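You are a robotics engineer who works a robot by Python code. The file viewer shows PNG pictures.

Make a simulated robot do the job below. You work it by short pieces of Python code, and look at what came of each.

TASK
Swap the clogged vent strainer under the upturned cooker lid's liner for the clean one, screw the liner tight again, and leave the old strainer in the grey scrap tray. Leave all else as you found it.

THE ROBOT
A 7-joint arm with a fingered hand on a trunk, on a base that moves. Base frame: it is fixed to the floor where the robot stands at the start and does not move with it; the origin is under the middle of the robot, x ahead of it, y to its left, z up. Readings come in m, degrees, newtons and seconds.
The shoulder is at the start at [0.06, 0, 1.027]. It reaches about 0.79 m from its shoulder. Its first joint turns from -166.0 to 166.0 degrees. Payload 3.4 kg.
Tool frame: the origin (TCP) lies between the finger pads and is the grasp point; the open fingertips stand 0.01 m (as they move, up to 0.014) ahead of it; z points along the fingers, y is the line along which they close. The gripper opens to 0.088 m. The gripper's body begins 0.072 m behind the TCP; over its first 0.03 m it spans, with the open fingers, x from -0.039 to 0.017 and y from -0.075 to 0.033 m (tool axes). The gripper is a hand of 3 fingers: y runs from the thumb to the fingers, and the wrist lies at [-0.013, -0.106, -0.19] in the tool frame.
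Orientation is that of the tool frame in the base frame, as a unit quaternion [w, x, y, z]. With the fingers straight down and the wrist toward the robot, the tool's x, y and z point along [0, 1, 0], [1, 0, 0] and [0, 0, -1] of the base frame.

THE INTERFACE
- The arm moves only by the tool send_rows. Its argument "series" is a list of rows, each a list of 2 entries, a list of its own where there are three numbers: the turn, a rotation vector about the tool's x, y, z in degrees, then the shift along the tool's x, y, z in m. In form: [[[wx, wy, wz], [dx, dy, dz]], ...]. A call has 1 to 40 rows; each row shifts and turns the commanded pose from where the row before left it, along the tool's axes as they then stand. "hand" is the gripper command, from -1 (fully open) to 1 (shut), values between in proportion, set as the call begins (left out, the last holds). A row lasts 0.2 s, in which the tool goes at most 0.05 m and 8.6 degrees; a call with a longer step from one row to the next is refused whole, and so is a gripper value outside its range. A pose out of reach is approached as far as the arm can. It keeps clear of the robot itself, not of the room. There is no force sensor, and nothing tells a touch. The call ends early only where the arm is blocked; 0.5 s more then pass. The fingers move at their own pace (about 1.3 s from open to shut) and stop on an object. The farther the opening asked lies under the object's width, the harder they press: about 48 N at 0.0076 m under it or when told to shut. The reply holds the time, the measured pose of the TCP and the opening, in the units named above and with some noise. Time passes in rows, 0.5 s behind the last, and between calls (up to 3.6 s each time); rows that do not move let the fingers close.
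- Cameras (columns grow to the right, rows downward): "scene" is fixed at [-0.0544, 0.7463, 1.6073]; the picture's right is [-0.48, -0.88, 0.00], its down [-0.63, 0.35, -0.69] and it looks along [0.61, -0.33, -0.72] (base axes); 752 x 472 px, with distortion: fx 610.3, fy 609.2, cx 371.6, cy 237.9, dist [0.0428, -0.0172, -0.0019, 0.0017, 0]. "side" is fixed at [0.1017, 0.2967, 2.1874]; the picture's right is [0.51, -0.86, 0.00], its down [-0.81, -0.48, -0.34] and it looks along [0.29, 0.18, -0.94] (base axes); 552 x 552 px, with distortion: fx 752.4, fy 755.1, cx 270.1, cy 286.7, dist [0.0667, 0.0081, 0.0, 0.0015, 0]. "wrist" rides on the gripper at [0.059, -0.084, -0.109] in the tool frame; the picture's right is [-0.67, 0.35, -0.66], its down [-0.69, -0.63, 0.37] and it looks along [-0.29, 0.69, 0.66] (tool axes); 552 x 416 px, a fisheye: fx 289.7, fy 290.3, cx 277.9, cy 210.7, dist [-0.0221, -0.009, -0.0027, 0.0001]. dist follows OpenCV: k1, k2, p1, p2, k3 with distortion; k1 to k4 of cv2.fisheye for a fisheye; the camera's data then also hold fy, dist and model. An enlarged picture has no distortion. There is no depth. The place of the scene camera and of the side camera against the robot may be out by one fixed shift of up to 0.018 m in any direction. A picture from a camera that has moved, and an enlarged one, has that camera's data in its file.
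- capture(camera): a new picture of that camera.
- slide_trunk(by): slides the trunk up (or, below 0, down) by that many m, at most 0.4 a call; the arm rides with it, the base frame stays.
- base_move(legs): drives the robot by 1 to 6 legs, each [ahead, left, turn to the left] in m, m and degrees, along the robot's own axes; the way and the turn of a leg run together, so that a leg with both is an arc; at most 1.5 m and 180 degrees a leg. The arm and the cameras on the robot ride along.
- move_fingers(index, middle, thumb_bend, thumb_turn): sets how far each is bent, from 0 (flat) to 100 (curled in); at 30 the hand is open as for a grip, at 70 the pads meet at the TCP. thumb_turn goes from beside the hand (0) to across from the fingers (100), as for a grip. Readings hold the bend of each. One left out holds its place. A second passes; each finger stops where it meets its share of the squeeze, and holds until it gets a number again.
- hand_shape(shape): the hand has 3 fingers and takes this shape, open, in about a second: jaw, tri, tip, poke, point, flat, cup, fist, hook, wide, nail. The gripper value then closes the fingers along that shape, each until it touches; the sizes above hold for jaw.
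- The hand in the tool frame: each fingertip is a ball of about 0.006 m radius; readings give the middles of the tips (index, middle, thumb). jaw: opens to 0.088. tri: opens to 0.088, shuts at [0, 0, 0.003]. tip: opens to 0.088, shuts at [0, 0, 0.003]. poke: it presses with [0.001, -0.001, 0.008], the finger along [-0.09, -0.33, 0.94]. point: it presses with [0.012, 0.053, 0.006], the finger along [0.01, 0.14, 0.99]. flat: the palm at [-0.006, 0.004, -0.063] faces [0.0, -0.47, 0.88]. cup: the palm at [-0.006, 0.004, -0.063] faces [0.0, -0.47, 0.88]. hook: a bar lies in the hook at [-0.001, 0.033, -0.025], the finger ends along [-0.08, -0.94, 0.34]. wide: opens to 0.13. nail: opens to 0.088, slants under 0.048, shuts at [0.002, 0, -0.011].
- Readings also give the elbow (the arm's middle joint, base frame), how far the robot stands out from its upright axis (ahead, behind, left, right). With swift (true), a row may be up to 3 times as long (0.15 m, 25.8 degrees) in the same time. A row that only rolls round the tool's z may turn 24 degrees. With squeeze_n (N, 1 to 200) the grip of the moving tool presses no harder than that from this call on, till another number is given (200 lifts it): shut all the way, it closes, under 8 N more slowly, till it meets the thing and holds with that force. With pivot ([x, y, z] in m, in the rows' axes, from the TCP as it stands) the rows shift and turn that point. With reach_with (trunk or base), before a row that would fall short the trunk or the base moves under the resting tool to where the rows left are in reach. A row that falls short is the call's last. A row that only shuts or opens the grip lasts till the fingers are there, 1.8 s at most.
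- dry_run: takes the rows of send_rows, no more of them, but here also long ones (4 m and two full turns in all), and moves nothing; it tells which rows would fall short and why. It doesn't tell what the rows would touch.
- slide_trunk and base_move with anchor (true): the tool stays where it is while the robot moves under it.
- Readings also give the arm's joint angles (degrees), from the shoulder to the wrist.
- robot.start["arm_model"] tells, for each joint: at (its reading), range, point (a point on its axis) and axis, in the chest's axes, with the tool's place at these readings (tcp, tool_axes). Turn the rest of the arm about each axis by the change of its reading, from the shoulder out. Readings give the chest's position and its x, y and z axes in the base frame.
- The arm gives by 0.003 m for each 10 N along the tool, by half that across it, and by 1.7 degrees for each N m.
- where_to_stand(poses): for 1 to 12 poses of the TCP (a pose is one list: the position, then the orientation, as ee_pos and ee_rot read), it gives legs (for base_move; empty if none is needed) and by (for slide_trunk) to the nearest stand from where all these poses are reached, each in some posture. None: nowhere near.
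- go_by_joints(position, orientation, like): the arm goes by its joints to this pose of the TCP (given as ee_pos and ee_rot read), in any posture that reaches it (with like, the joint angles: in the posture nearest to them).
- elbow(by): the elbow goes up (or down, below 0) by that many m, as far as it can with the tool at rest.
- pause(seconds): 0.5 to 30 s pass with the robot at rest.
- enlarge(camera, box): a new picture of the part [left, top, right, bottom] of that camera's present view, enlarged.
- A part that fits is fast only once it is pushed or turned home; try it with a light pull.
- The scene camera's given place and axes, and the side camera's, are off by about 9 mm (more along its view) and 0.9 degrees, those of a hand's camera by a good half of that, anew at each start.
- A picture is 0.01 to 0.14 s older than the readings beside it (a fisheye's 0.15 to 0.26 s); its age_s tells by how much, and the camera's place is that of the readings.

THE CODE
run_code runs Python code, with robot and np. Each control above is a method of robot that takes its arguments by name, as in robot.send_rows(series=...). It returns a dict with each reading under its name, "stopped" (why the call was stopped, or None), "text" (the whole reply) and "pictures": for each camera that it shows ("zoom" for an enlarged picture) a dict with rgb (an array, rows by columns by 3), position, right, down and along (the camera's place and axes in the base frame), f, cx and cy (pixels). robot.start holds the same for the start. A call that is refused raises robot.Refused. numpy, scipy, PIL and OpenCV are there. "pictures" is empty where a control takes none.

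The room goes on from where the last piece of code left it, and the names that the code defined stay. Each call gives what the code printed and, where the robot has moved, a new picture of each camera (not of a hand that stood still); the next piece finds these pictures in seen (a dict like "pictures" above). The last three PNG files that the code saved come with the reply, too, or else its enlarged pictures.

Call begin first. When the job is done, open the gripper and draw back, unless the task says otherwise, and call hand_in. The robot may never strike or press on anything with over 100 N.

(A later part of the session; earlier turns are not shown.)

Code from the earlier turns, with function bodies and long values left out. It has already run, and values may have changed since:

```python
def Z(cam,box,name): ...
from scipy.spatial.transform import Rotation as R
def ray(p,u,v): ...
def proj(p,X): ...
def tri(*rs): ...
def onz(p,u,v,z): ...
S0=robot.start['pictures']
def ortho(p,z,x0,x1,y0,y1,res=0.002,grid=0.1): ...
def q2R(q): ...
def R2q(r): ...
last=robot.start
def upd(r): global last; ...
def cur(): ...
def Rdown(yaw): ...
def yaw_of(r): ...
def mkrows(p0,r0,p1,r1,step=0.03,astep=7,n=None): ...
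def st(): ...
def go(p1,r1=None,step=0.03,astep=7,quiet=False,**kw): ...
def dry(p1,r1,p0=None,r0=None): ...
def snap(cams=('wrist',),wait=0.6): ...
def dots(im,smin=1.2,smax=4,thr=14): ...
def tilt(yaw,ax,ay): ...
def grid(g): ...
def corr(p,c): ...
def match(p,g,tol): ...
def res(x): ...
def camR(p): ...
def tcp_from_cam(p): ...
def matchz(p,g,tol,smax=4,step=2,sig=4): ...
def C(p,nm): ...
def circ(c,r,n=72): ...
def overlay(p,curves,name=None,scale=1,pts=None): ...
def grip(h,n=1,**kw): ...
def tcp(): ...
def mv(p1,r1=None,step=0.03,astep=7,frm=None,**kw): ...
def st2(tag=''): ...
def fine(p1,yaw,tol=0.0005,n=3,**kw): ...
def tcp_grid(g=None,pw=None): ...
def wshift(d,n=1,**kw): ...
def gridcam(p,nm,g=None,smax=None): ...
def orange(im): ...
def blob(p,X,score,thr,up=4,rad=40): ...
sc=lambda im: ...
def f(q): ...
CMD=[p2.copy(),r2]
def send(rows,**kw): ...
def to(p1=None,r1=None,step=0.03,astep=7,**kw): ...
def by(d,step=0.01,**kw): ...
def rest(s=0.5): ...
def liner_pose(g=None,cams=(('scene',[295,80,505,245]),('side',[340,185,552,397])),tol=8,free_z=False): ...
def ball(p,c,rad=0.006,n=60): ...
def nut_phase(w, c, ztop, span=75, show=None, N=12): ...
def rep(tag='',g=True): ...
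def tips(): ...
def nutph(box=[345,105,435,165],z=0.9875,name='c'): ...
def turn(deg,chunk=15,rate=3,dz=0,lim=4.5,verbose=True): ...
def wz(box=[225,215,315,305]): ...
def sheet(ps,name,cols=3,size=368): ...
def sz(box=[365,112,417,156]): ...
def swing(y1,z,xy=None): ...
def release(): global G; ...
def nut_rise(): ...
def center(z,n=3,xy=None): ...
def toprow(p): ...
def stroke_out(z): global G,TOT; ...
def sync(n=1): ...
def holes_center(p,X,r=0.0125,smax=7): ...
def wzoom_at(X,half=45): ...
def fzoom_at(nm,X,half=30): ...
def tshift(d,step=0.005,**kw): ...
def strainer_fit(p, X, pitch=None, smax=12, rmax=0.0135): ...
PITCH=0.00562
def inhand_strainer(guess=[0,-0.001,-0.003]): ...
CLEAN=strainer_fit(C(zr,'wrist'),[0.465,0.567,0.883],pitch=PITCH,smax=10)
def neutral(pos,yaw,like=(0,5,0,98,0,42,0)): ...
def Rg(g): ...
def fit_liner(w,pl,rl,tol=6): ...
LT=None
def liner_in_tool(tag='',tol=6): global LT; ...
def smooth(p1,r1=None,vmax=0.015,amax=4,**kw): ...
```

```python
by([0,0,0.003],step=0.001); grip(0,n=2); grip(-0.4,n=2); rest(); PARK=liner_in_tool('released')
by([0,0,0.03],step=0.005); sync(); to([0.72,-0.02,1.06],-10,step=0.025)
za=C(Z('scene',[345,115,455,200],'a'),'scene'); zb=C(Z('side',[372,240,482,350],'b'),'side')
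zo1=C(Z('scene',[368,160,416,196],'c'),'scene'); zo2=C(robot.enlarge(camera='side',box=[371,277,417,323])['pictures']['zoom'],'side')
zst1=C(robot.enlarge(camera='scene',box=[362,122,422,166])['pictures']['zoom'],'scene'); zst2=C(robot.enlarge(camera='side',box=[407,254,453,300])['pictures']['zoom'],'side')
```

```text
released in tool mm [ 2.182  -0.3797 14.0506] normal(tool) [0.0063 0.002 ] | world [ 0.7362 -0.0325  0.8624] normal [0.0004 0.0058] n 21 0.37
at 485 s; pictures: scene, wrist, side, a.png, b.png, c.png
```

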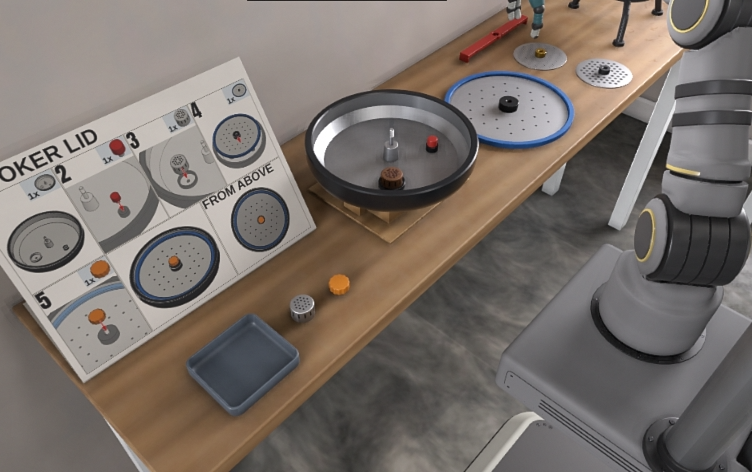

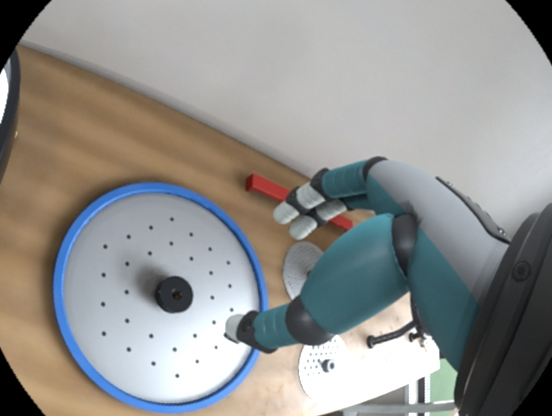

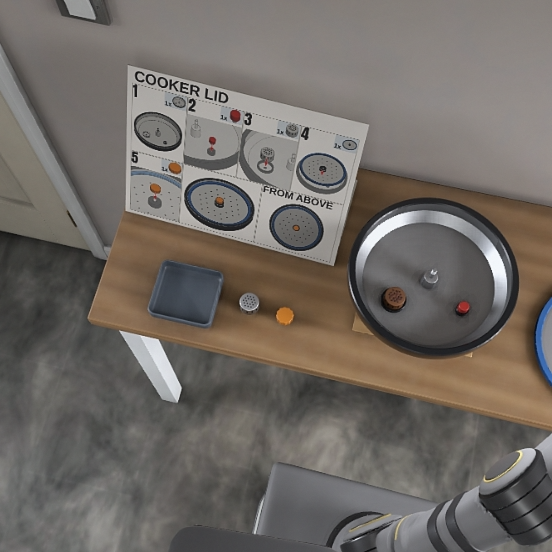

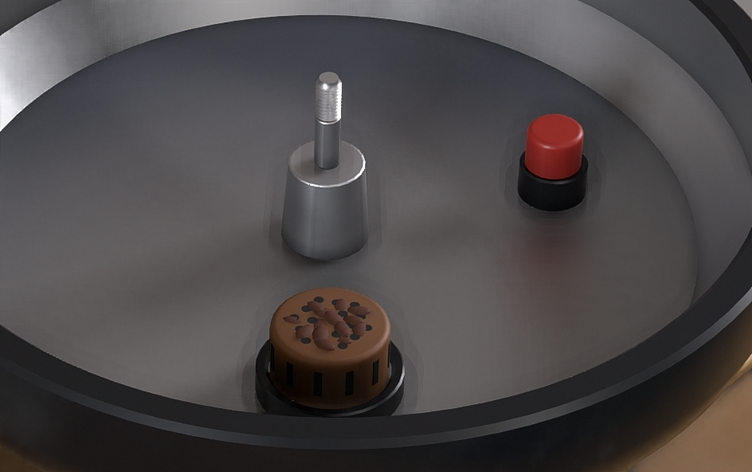

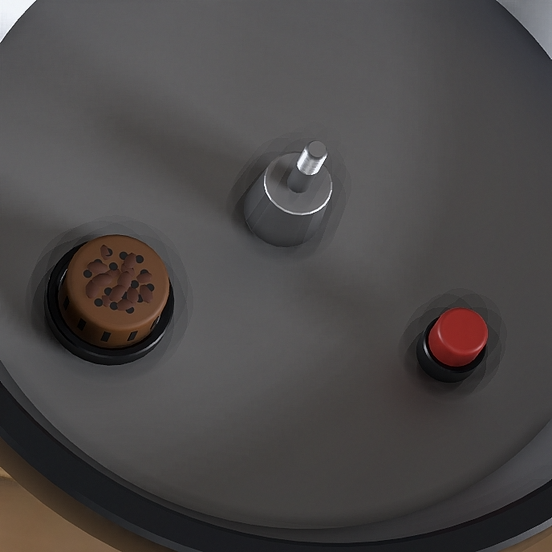

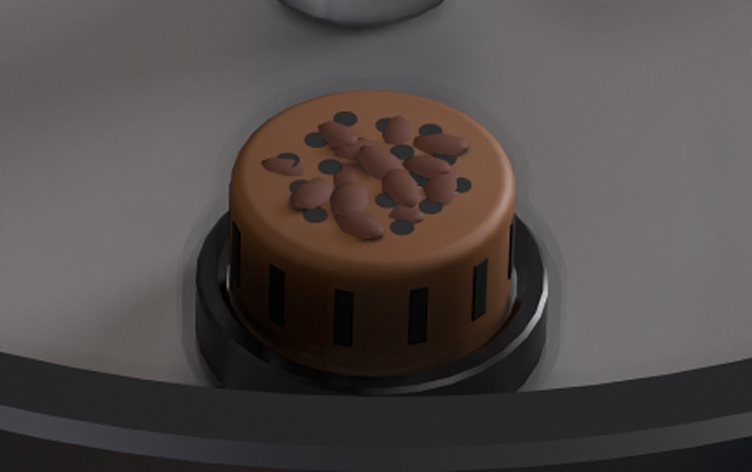

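```python
OLD,e=tri(ray(za,330.5,323),ray(zb,117,277)); print('old top',OLD,e)
STUD,e=tri(ray(za,329,77),ray(zb,316.5,150)); print('stud top',STUD,e)
print('boss top',tri(ray(za,327,163),ray(zb,298,183)),'boss foot',onz(za,325,235,0.925),onz(zb,280,207,0.925))
print('red',tri(ray(za,555,131),ray(zb,463,331)))
zt=OLD[2]
cs=[circ(OLD,0.0175,150),circ([*OLD[:2],zt-0.018],0.0225,150),circ([*OLD[:2],zt-0.018],0.019,150),circ([*OLD[:2],zt-0.027],0.0225,150)]
overlay(zo1,cs,'a',1.3);overlay(zo2,cs,'b',1.3);
cs=[circ([*STUD[:2],0.966],0.136,300),circ([*STUD[:2],0.966],0.149,300),circ([*STUD[:2],zt-0.027],0.11,300)]
overlay(C(seen['side'],'side'),cs,'c',2);
```

```text
old top [0.5878 0.3399 0.9468] [0.0007104832432559708, 0.0007104832432561455]
stud top [0.6521 0.3016 0.9823] [0.0002012170075296839, 0.0002012170075297744]
boss top (array([0.6525, 0.3013, 0.9489]), [8.277580712256241e-05, 8.27758071226086e-05]) boss foot [0.6469 0.3047 0.925 ] [0.6516 0.3028 0.925 ]
red (array([0.6342, 0.2262, 0.9452]), [0.0001182208395512482, 0.00011822083955130271])
at 485 s; pictures: a.png, b.png, c.png
```

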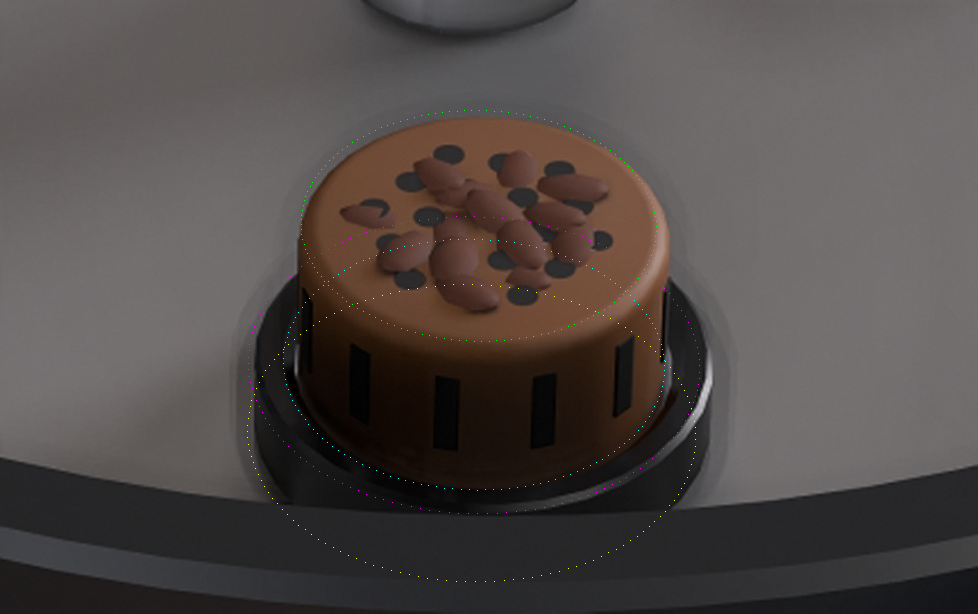

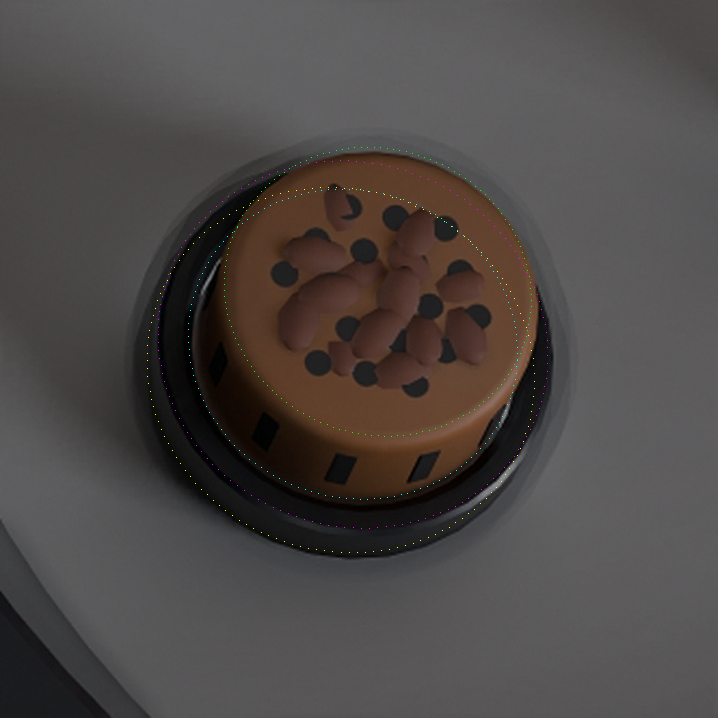

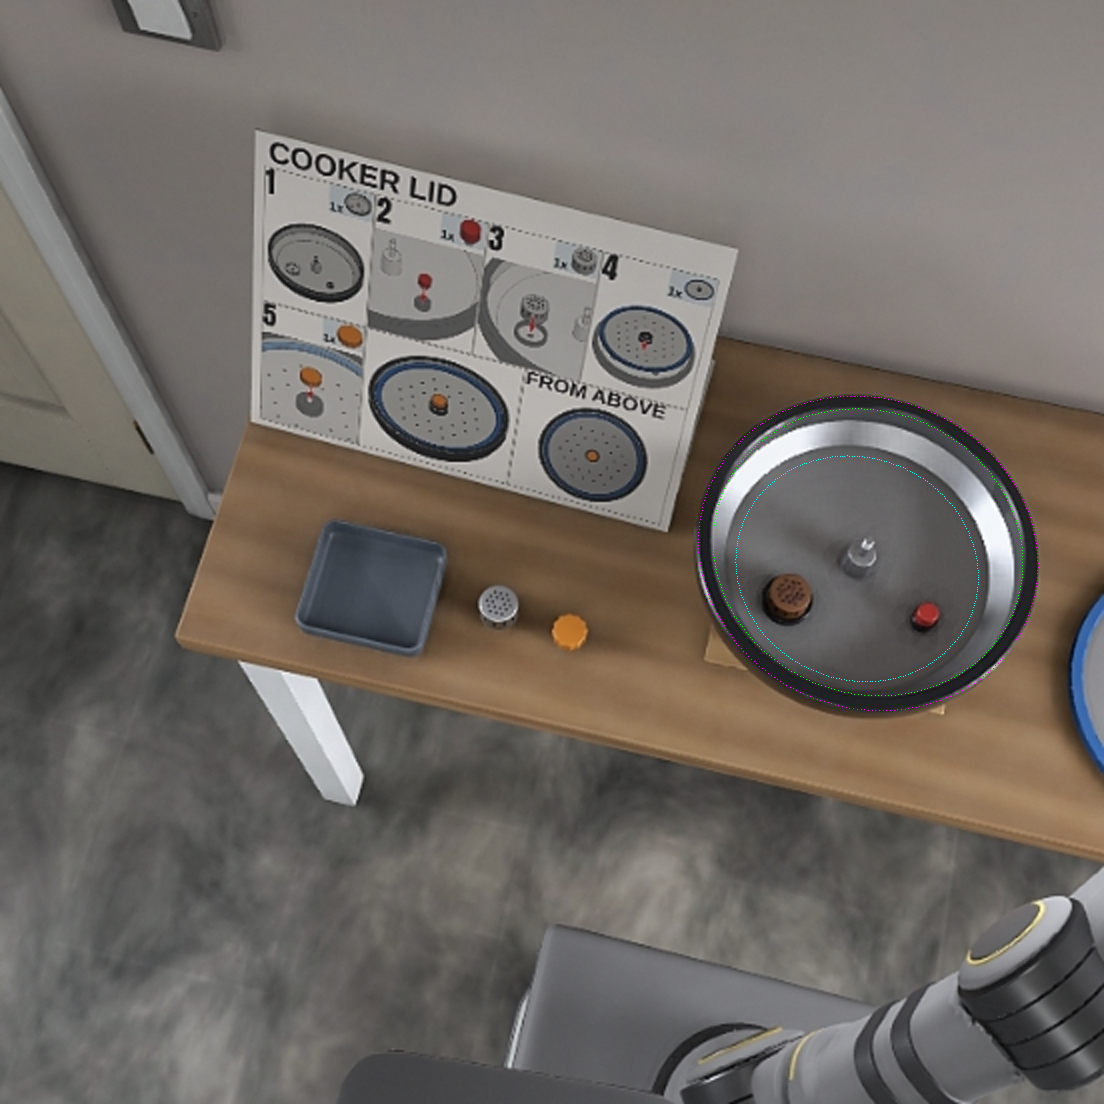

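```python
OLD=np.array([0.5877,0.3392,0.946])
sync(); grip(-0.2); to([0.62,0.25,1.08],30,step=0.03); to([*OLD[:2],1.03],58,step=0.02); rest(); sync()
to([*OLD[:2],0.985],58,step=0.01); rest(); rep(g=False); print(last['joint angles'])
zr=wzoom_at(OLD-[0,0,0.008],50); zd=C(zr,'wrist'); zt=OLD[2]
cs=[circ(OLD,0.0175,150),circ([*OLD[:2],zt-0.018],0.0225,150),circ([*OLD[:2],zt-0.018],0.019,150),circ([*OLD[:2],zt-0.027],0.0225,150)]
overlay(zd,cs,'a',1.5); p,r=tcp_from_cam(zr); print(r.inv().apply(OLD-p))
```

```text
t493 cmd [0.5877 0.3392 0.985 ] 58.0 meas [0.5892 0.3396 0.9856] yaw 58.0 z[0.0008 0.0016] w 0.0519
[52.7, 17.5, 53.4, 111.7, 21.3, 31.8, -60.1]
[ 0.0023 -0.0009  0.0393]
at 493 s; pictures: scene, wrist, side, a.png
```

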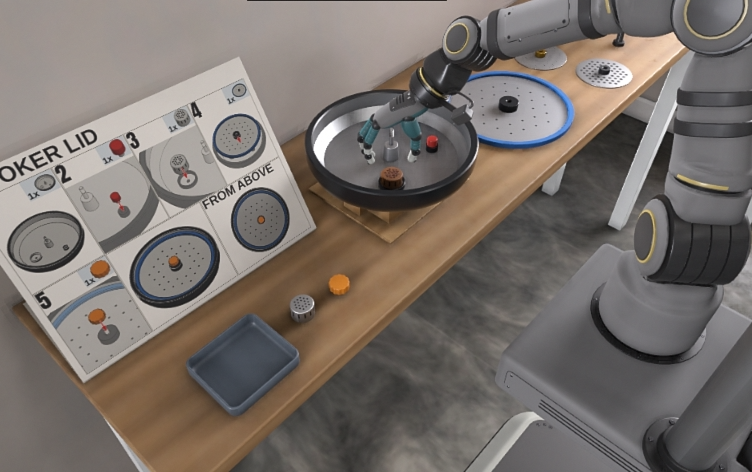

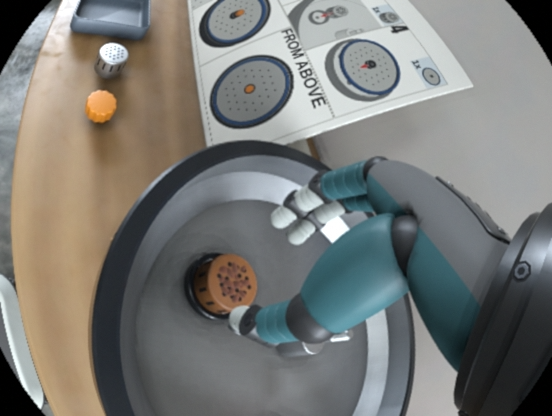

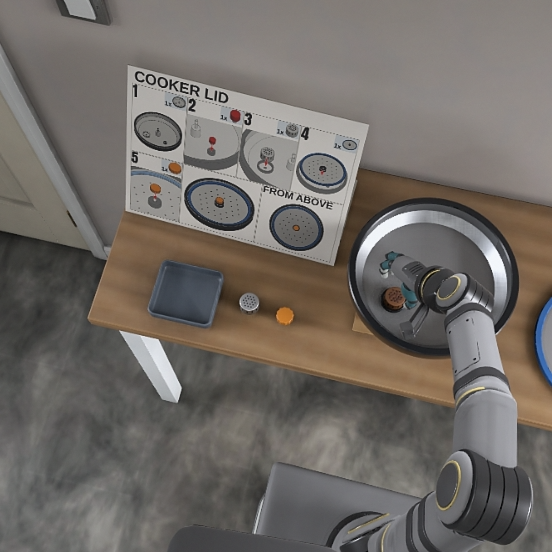

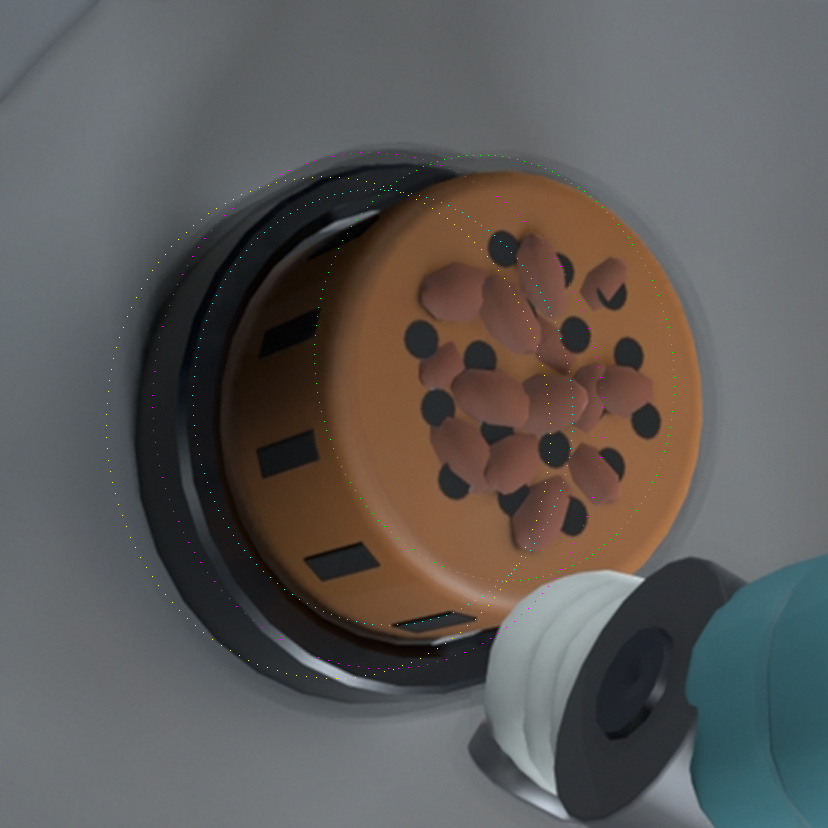

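```python
def lidcheck():
    a=robot.enlarge(camera='scene',box=[412,128,452,158])['pictures']['zoom']
    f=a['rgb'].astype(float); m=(f[...,0]-f[...,1]>60)&(f[...,0]>1.8*f[...,1]); ys,xs=np.nonzero(m)
    print('red valve px',round(xs.mean(),1),round(ys.mean(),1),m.sum()); return a
lidcheck()
tshift([0,-0.0003,0.0425],step=0.005); rest(); rep(g=False)
ps=[wz([205,195,335,325]),fzoom_at('scene',OLD,24)]
grip(1,n=3,squeeze_n=12); rest(); print(tips()); lidcheck()
ps+=[wz([205,195,335,325]),fzoom_at('scene',OLD,24)]
by([0,0,0.004],step=0.001); rest(); print(tips(),cur()[0]); lidcheck()
ps+=[wz([205,195,335,325]),fzoom_at('scene',OLD,24)]
sheet(ps[0::2],'a',cols=3,size=400); sheet(ps[1::2],'b',cols=3,size=440)
```

```text
red valve px 371.3 205.5 23170
 t496 cmd [0.5875 0.3389 0.9425] 58.0 meas [0.5887 0.3392 0.9431] yaw 58.0 z[0.0023 0.0006] w 0.0519
[[7.4, 19.5, 3.6], [-6.6, 22.0, 4.2], [-0.1, -22.9, 1.6]]
red valve px 367.9 196.2 19323
[[8.3, 19.0, 3.5], [-7.4, 20.2, 3.4], [0.1, -21.8, 2.4]] [0.5883 0.3405 0.948 ]
red valve px 365.3 193.2 18853
at 500 s; pictures: scene, wrist, side, a.png, b.png
```

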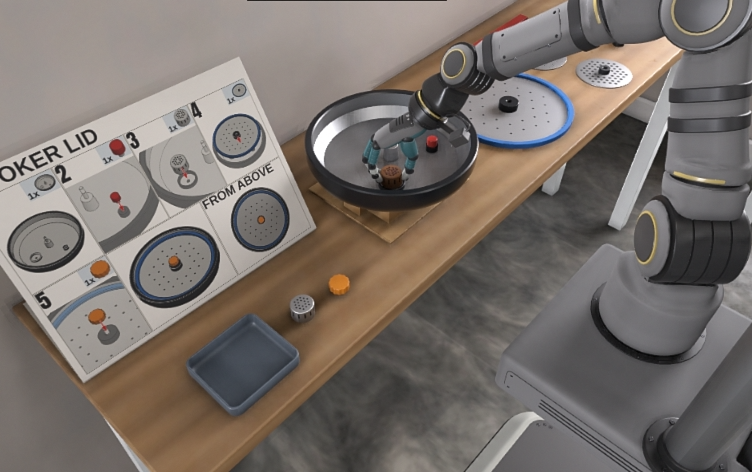

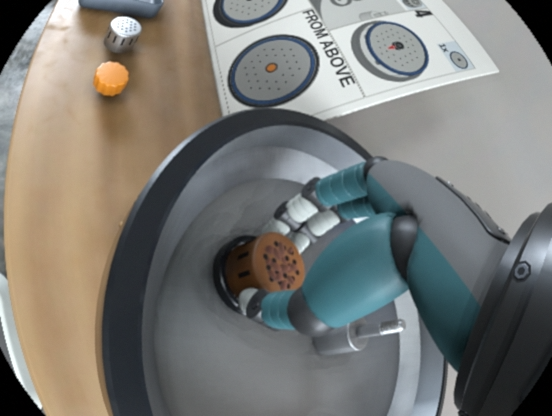

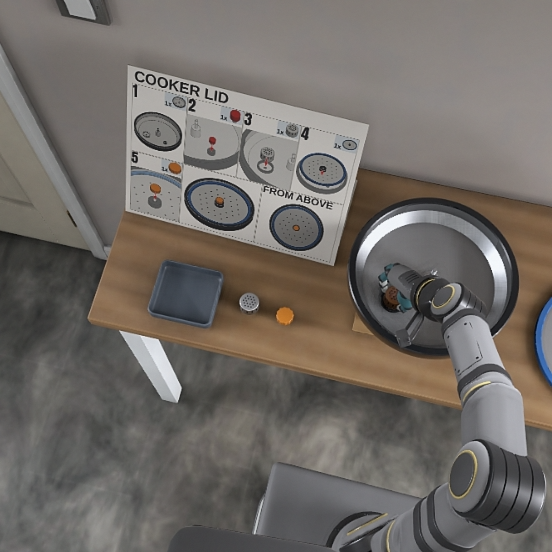

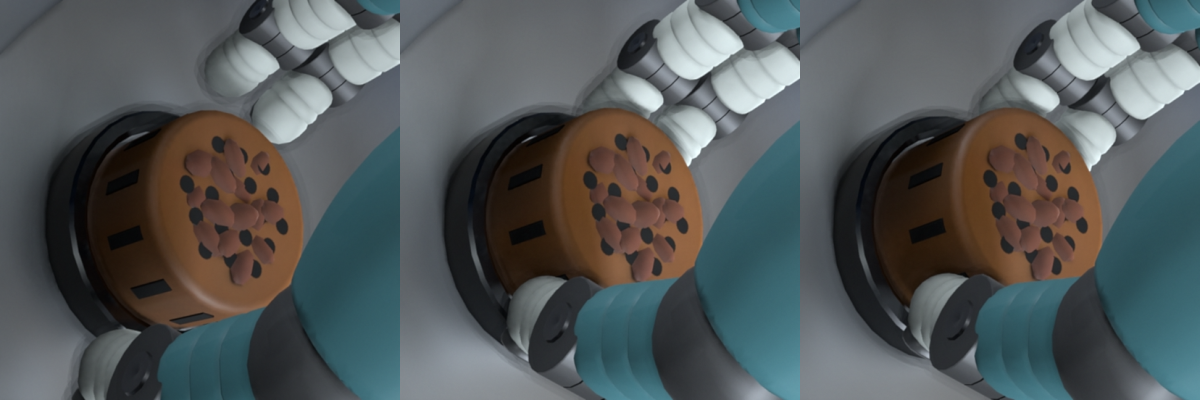

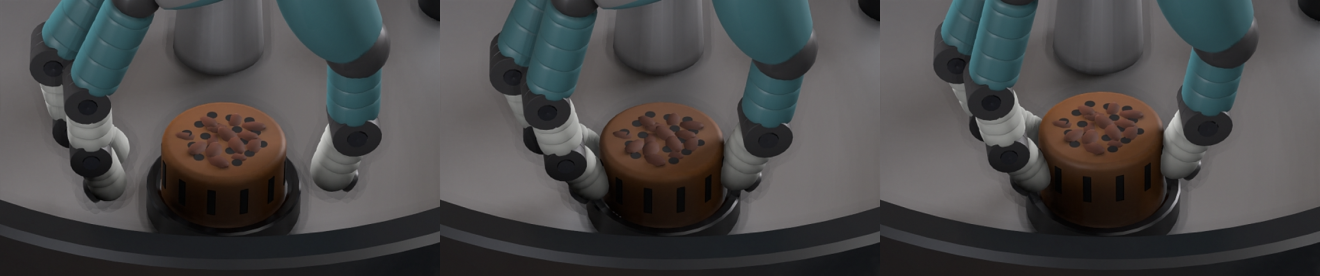

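```python
by([0,0,0.012],step=0.002); rest(); ps=[fzoom_at('scene',OLD,24)]
by([0,0,0.07],step=0.008); rest(); sync(); print(tips())
s_,d_=C(S0['scene'],'scene'),C(S0['side'],'side')
tc=np.mean([onz(d_,u,v,0.876) for u,v in [(161,260),(225,272),(213,327),(147,314)]],0); tc2=np.mean([onz(s_,u,v,0.876) for u,v in [(250,312),(301,354),(232,412),(185,359)]],0); print(tc,tc2)
TR=(tc+tc2)/2
smooth([TR[0],TR[1],1.0],62,vmax=0.025); rest(); sync()
so1=C(robot.enlarge(camera='scene',box=[368,160,416,196])['pictures']['zoom'],'scene'); so2=C(robot.enlarge(camera='side',box=[371,277,417,323])['pictures']['zoom'],'side')
smooth([TR[0],TR[1],0.895],62,vmax=0.012); rest(); sync(); rep(g=False); print(tips())
sheet([so1,so2],'a',cols=2,size=600); Z('scene',[170,290,320,420],'b');
```

```text
[[6.9, 18.3, 4.3], [-7.4, 20.2, 3.4], [0.1, -21.8, 2.4]]
[0.4179 0.682  0.876 ] [0.4208 0.683  0.876 ]
 t515 cmd [0.4195 0.6821 0.8954] 62.1 meas [0.4195 0.6821 0.8954] yaw 62.1 z[0.0021 0.003 ] w 0.0301
[[6.5, 18.6, 2.3], [-7.4, 20.2, 3.4], [0.1, -21.8, 2.4]]
at 515 s; pictures: scene, wrist, side, a.png, b.png
```

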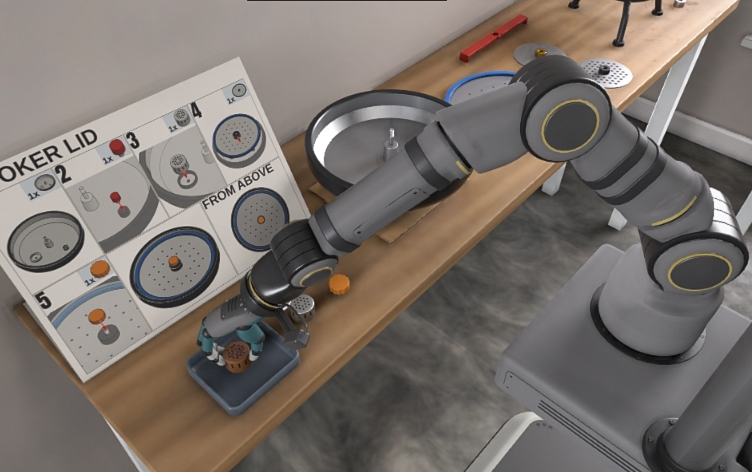

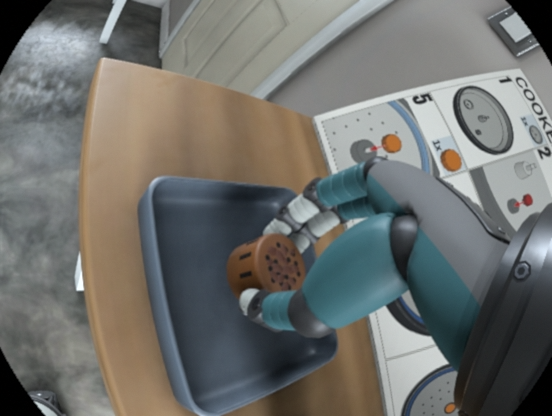

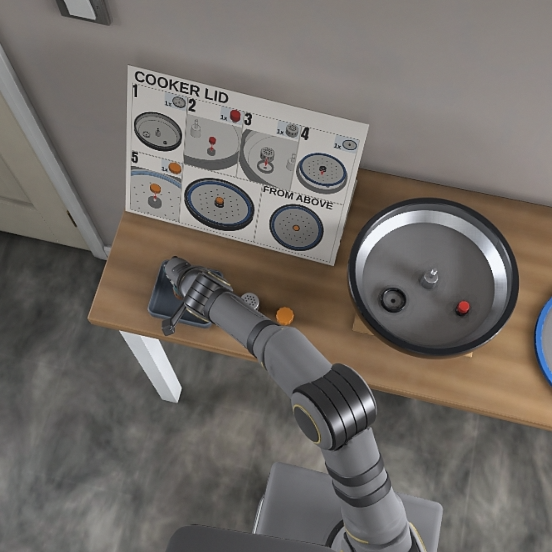

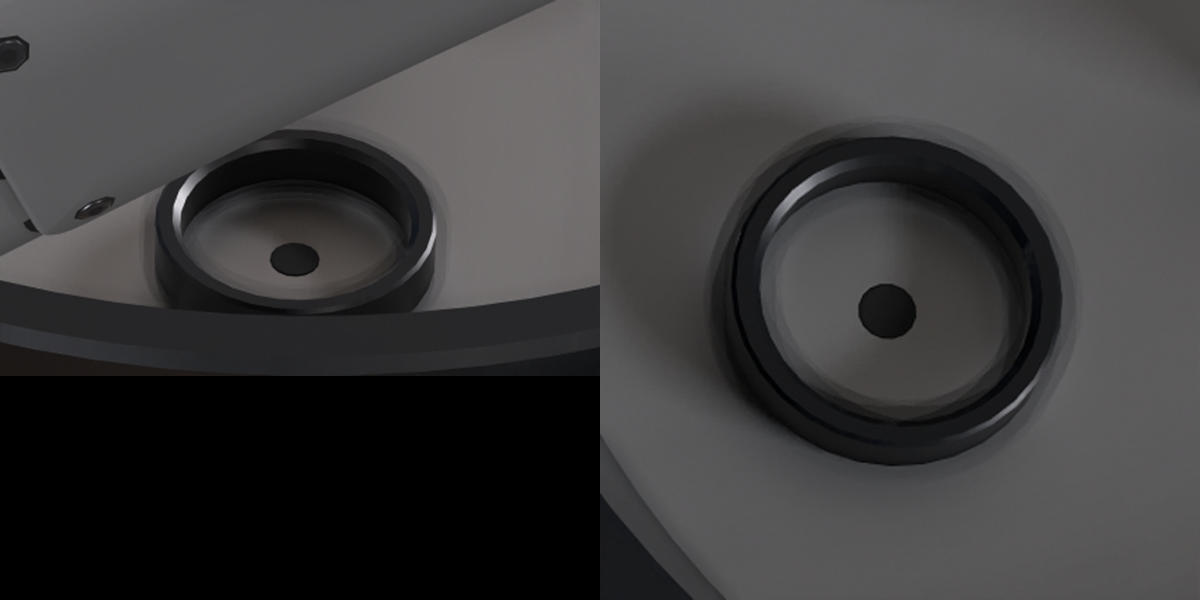

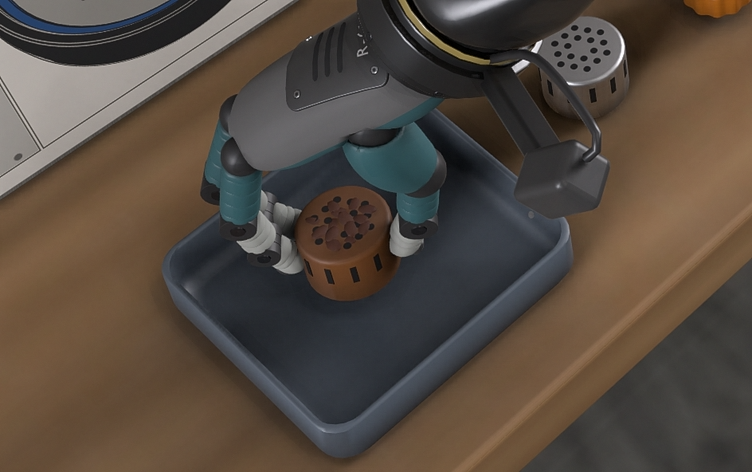

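```python
ps=[]
to([TR[0],TR[1],0.8835],62,step=0.002); rest(); rep(g=False); ps.append(fzoom_at('scene',[TR[0],TR[1],0.872],30))
by([0,0,-0.002],step=0.001); rest(); rep(g=False); ps.append(fzoom_at('scene',[TR[0],TR[1],0.872],30))
by([0,0,-0.0015],step=0.001); rest(); rep(g=False); ps.append(fzoom_at('scene',[TR[0],TR[1],0.872],30))
grip(0.1,n=2); grip(-0.2,n=2); rest(); ps.append(fzoom_at('scene',[TR[0],TR[1],0.872],30))
by([0,0,0.07],step=0.008); rest()
sheet(ps,'a',cols=2,size=560)
SOCK,e=tri(ray(so1,294.5*752/600,259.5*752/600),ray(so2,287*552/600,311*552/600)); print(SOCK,e)
```

```text
t517 cmd [0.4194 0.6825 0.8835] 62.0 meas [0.4197 0.6836 0.8843] yaw 62.1 z[0.003  0.0015] w 0.0301
 t519 cmd [0.4194 0.6825 0.8815] 62.0 meas [0.4195 0.6823 0.8812] yaw 62.1 z[-0.0003 -0.0045] w 0.0301
 t520 cmd [0.4194 0.6825 0.88  ] 62.0 meas [0.4193 0.6823 0.8811] yaw 62.1 z[ 0.0001 -0.0045] w 0.0301
[0.5871 0.3393 0.9211] [4.291661292910497e-06, 4.291661292993656e-06]
at 525 s; pictures: scene, wrist, side, a.png
```

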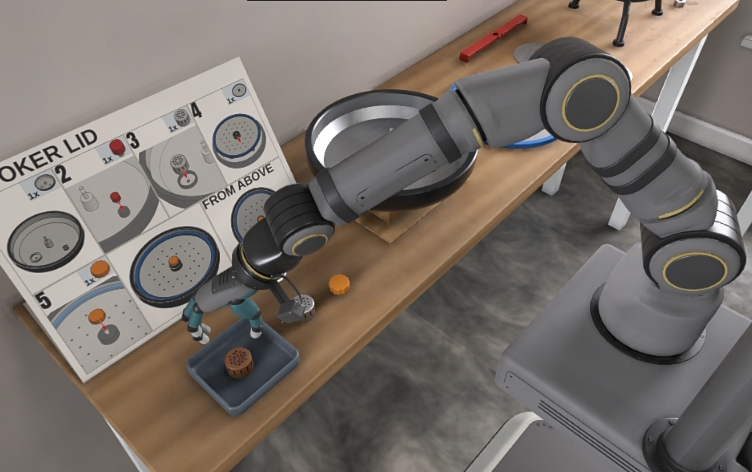

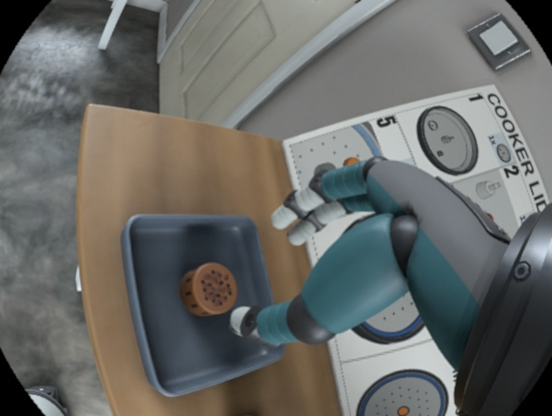

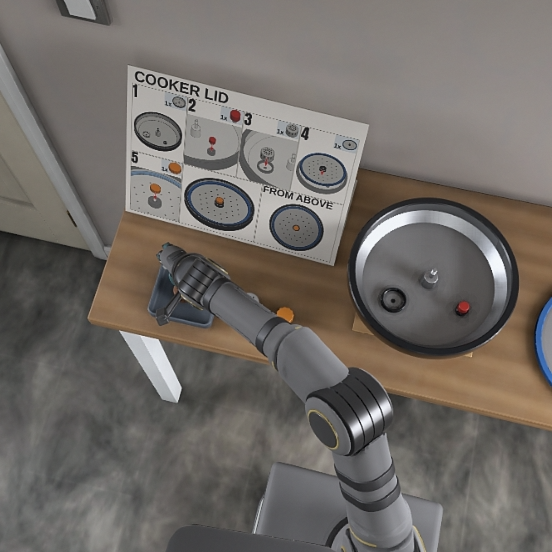

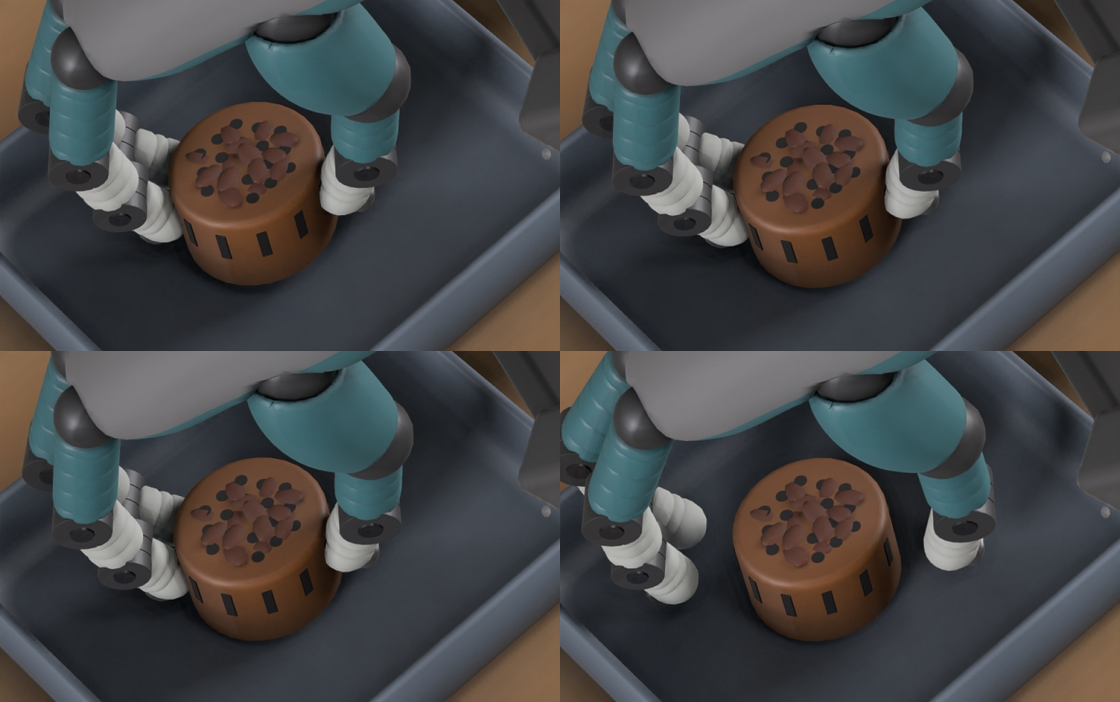

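```python
sync(); c=CLEAN[0]
to([c[0],c[1],0.96],38,step=0.02); sync(); to([c[0],c[1],0.925],38,step=0.01); rest()
zr=wzoom_at(c); w=C(zr,'wrist'); p,r=tcp_from_cam(zr)
c2,ax,n,e=strainer_fit(w,c,pitch=PITCH,smax=10); ct=r.inv().apply(c2-p); print(c2,ct,n,e)
tshift([ct[0],ct[1]+0.001,ct[2]+0.003],step=0.005); rest(); rep(g=False)
inhand_strainer()
grip(1,n=3,squeeze_n=10); rest(); print(tips()); inhand_strainer()
by([0,0,0.03],step=0.004); rest(); inhand_strainer()
sync(); smooth([c[0]+0.005,c[1]-0.02,1.04],38,vmax=0.02)
smooth([SOCK[0],SOCK[1],1.03],58,vmax=0.02); rest(); sync()
smooth([SOCK[0],SOCK[1],0.975],58,vmax=0.01); rest(); sync(); rep(g=False); ct,at=inhand_strainer(); print(last['joint angles'])
Z('wrist',[175,195,335,355],'a'); Z('scene',[355,135,435,200],'b');
```

```text
[0.4639 0.5646 0.8842] [ 0.     -0.0009  0.0419] 18 0.18291764928097917
 t531 cmd [0.4651 0.5648 0.8801] 38.0 meas [0.4646 0.564  0.8794] yaw 37.9 z[-0.0002 -0.0026] w 0.0506
top centre in tool [ 0.9806  0.2036 -3.9418] axis [-0.0032 -0.0004  1.    ] 18 0.16
[[7.2, 21.0, 3.2], [-8.3, 20.2, 2.8], [0.5, -22.0, 2.4]]
top centre in tool [ 0.9447 -0.0126 -4.0676] axis [-0.0093 -0.0121  0.9999] 18 0.17
top centre in tool [ 1.0361 -0.0061 -3.9992] axis [-0.0216 -0.0148  0.9997] 18 0.17
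 t546 cmd [0.5878 0.3389 0.9741] 58.3 meas [0.5878 0.3389 0.9741] yaw 58.4 z[-0.0026 -0.0043] w 0.0289
top centre in tool [ 0.8771 -0.146  -3.9109] axis [ 0.0191 -0.0064  0.9998] 18 0.18
[8.5, 12.2, 3.8, 112.5, 44.6, 36.4, -78.0]
at 546 s; pictures: scene, wrist, side, a.png, b.png
```

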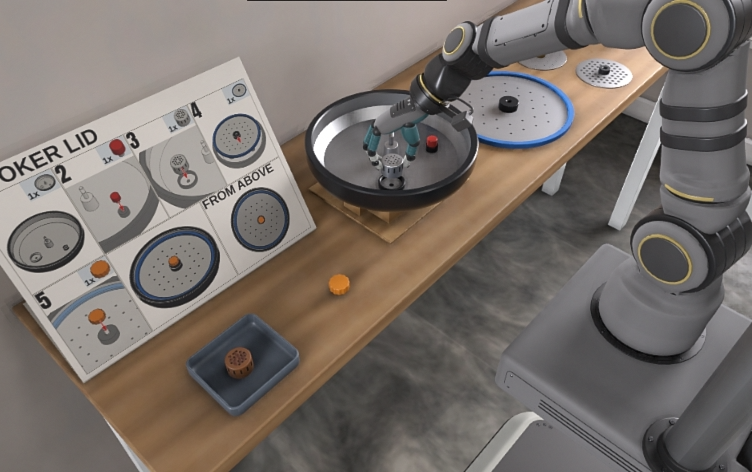

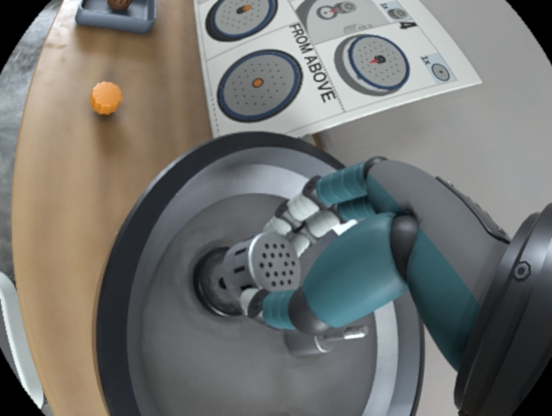

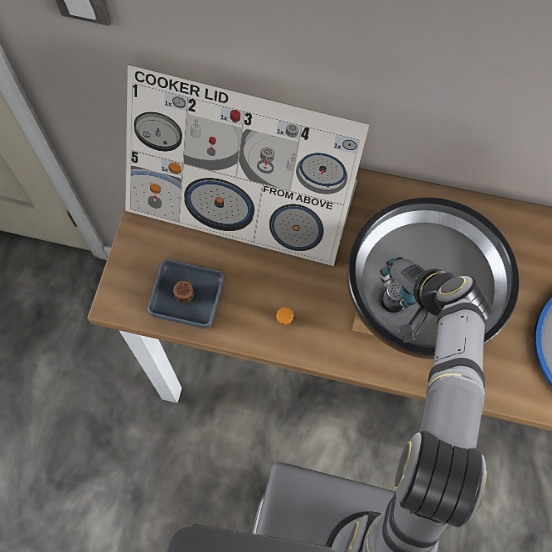

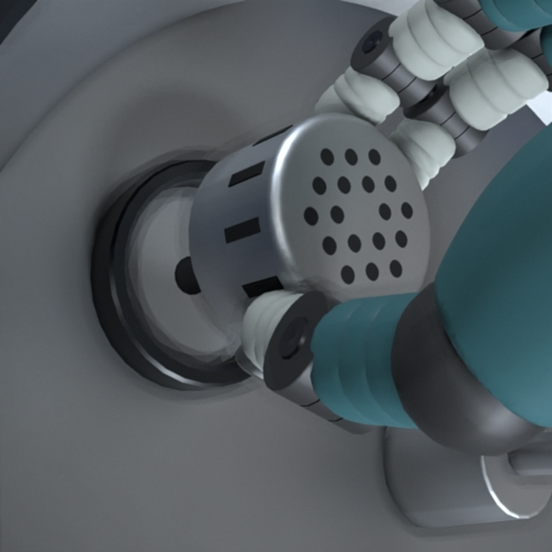

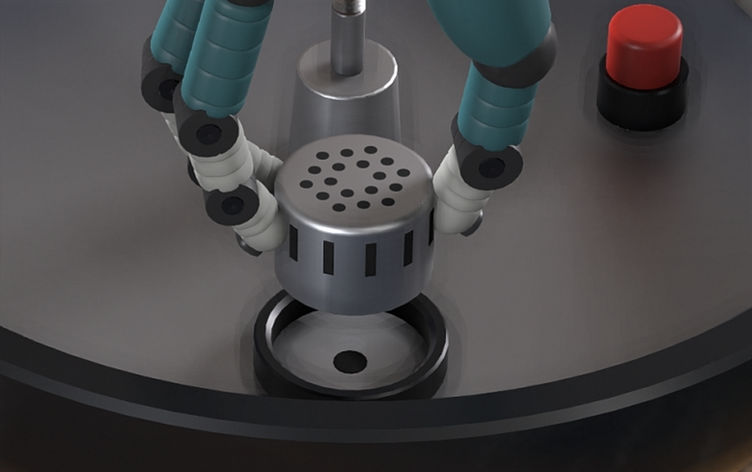

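```python
def strainer_world(zguess):
    X=np.array([SOCK[0],SOCK[1],zguess]); out=[]
    a=fzoom_at('scene',X,22); b=fzoom_at('side',X,22)
    zr=wz([215,205,325,315]); w=C(zr,'wrist'); p,r=tcp_from_cam(zr)
    cw,axw,n,e=strainer_fit(w,p+r.apply([0.001,0,-0.004]),pitch=PITCH,smax=10); print(' wrist',cw,axw,n)
    rs=[]
    for q in (a,b):
        try:
            c,ax,n,e=strainer_fit(q,cw,pitch=PITCH,smax=8); print(' fixed',c,ax,n,'%.2f'%e)
            if n>=7: rs.append(ray(q,*proj(q,c)[0]))
        except Exception as ex: print(' fail',ex)
    if len(rs)==2: print(' tri',tri(*rs))
    return a,b,w,rs,cw
to([SOCK[0]+0.0005,SOCK[1]-0.0004,0.9545],58,step=0.003); rest(); rep(g=False)
a,b,w,rs,cw=strainer_world(0.9585); print(SOCK)
cs=[circ([*SOCK[:2],0.9585],0.0175,150),circ([*SOCK[:2],0.9585-0.0255],0.0175,150),circ([*SOCK[:2],0.929],0.019,150),circ([*SOCK[:2],0.929],0.0225,150)]
overlay(a,cs,'a',1.3); overlay(b,cs,'b',1.3); overlay(C(wz([195,205,315,325]),'wrist'),cs,'c',1.3);
```

```text
t548 cmd [0.5876 0.3389 0.9545] 58.0 meas [0.5858 0.3397 0.9542] yaw 57.8 z[-0.0018 -0.002 ] w 0.0289
 wrist [0.5849 0.34   0.9583] [ 0.023  -0.003   0.9997] 18
 fixed [0.5874 0.339  0.9541] [0.0291 0.0001 0.9996] 18 0.14
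 fixed [0.5852 0.3402 0.9564] [ 0.0369 -0.0018  0.9993] 14 1.64
 tri (array([0.5854, 0.3402, 0.956 ]), [6.737289409523503e-05, 6.737289409535672e-05])
[0.5871 0.3393 0.9211]
at 548 s; pictures: scene, wrist, side, a.png, b.png, c.png
```

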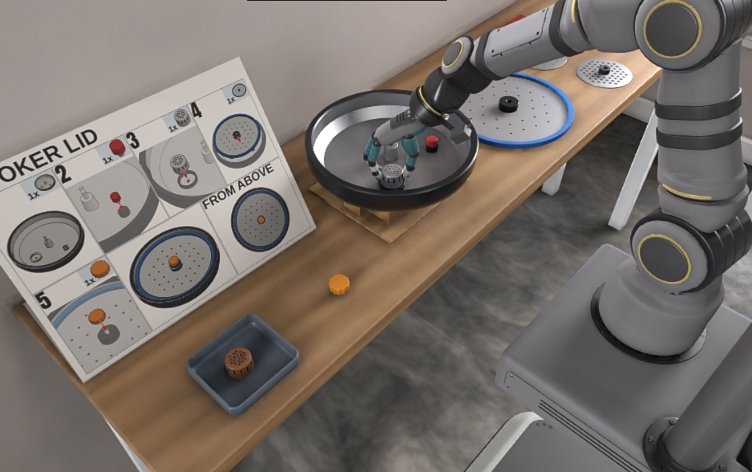

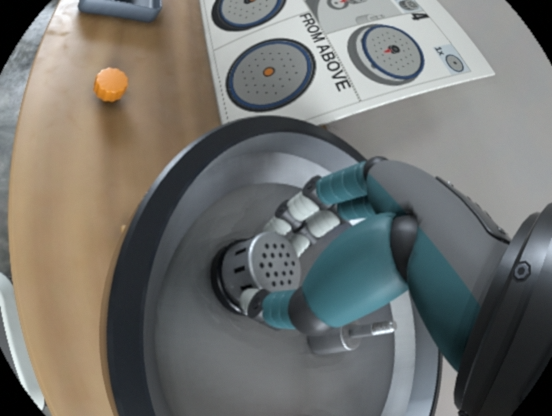

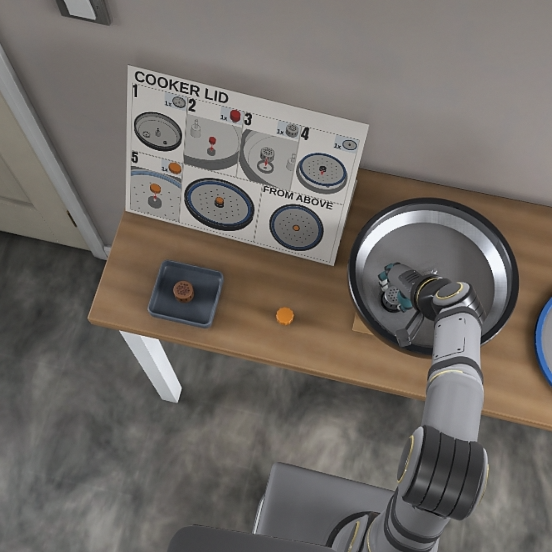

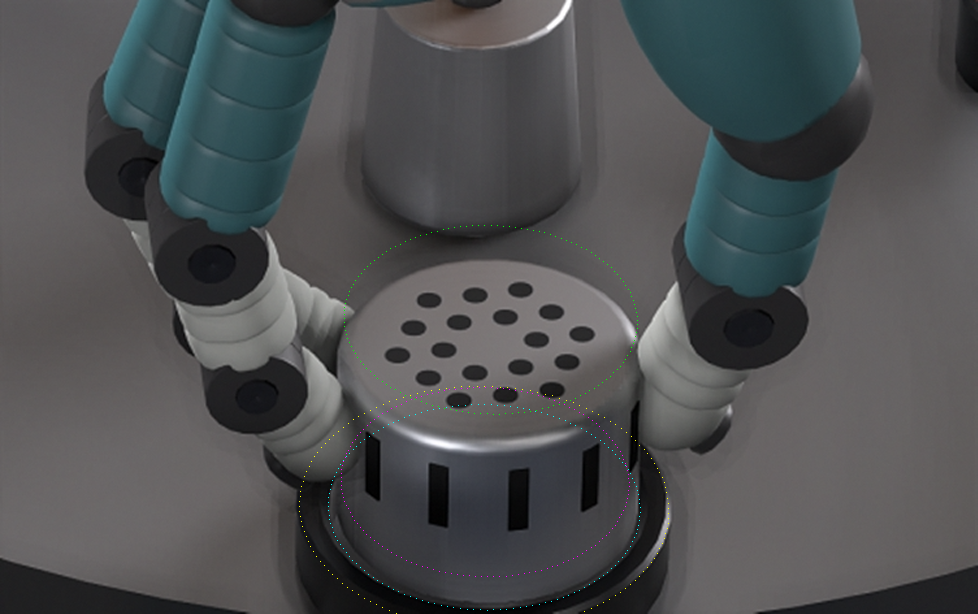

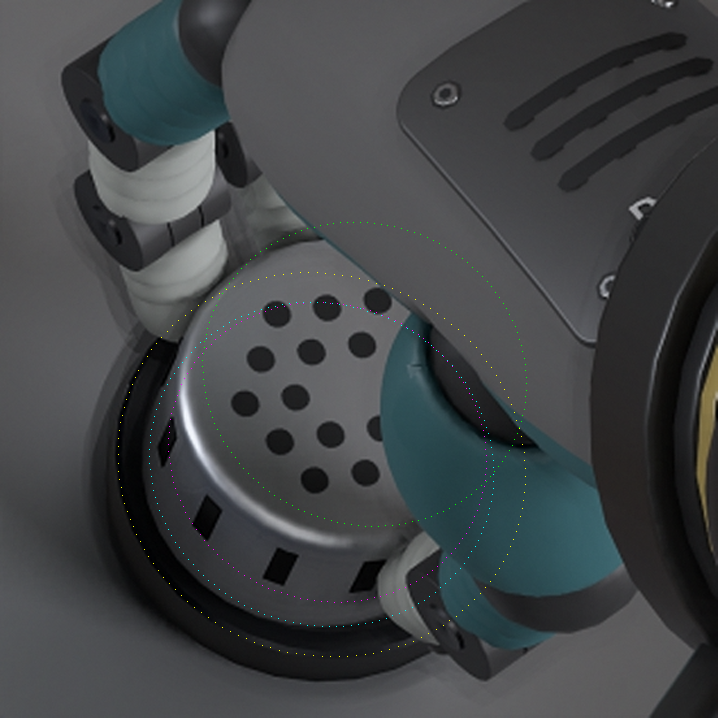

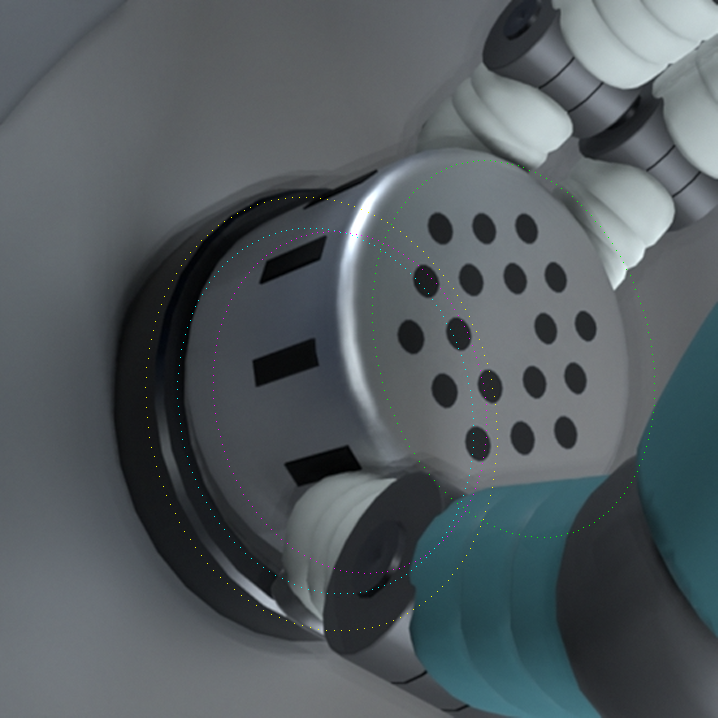

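```python
by([0.0022,-0.0009,0.0005],step=0.001); rest()
a,b,w,rs,cw=strainer_world(0.956); X,_=tri(*rs)
e=SOCK[:2]+[0.0003,0]-X[:2]; print('e',e)
if np.linalg.norm(e)>0.0012:
    print('still off')
else:
    by([e[0]*0.7,e[1]*0.7,-0.006],step=0.001); rest()
    a,b,w,rs,cw=strainer_world(0.951)
sheet([a,b,w],'a',cols=3,size=440)
```

```text
wrist [0.5882 0.3363 0.9588] [-0.0234  0.0214  0.9995] 18
 fixed [0.5898 0.3369 0.9548] [-0.0163  0.0245  0.9996] 18 0.14
 fixed [0.5847 0.3424 0.9558] [-0.0085  0.0149  0.9999] 11 0.95
 tri (array([0.5819, 0.3421, 0.9627]), [8.523219880352366e-05, 8.523219880358643e-05])
e [ 0.0055 -0.0028]
still off
at 549 s; pictures: scene, wrist, side, a.png
```

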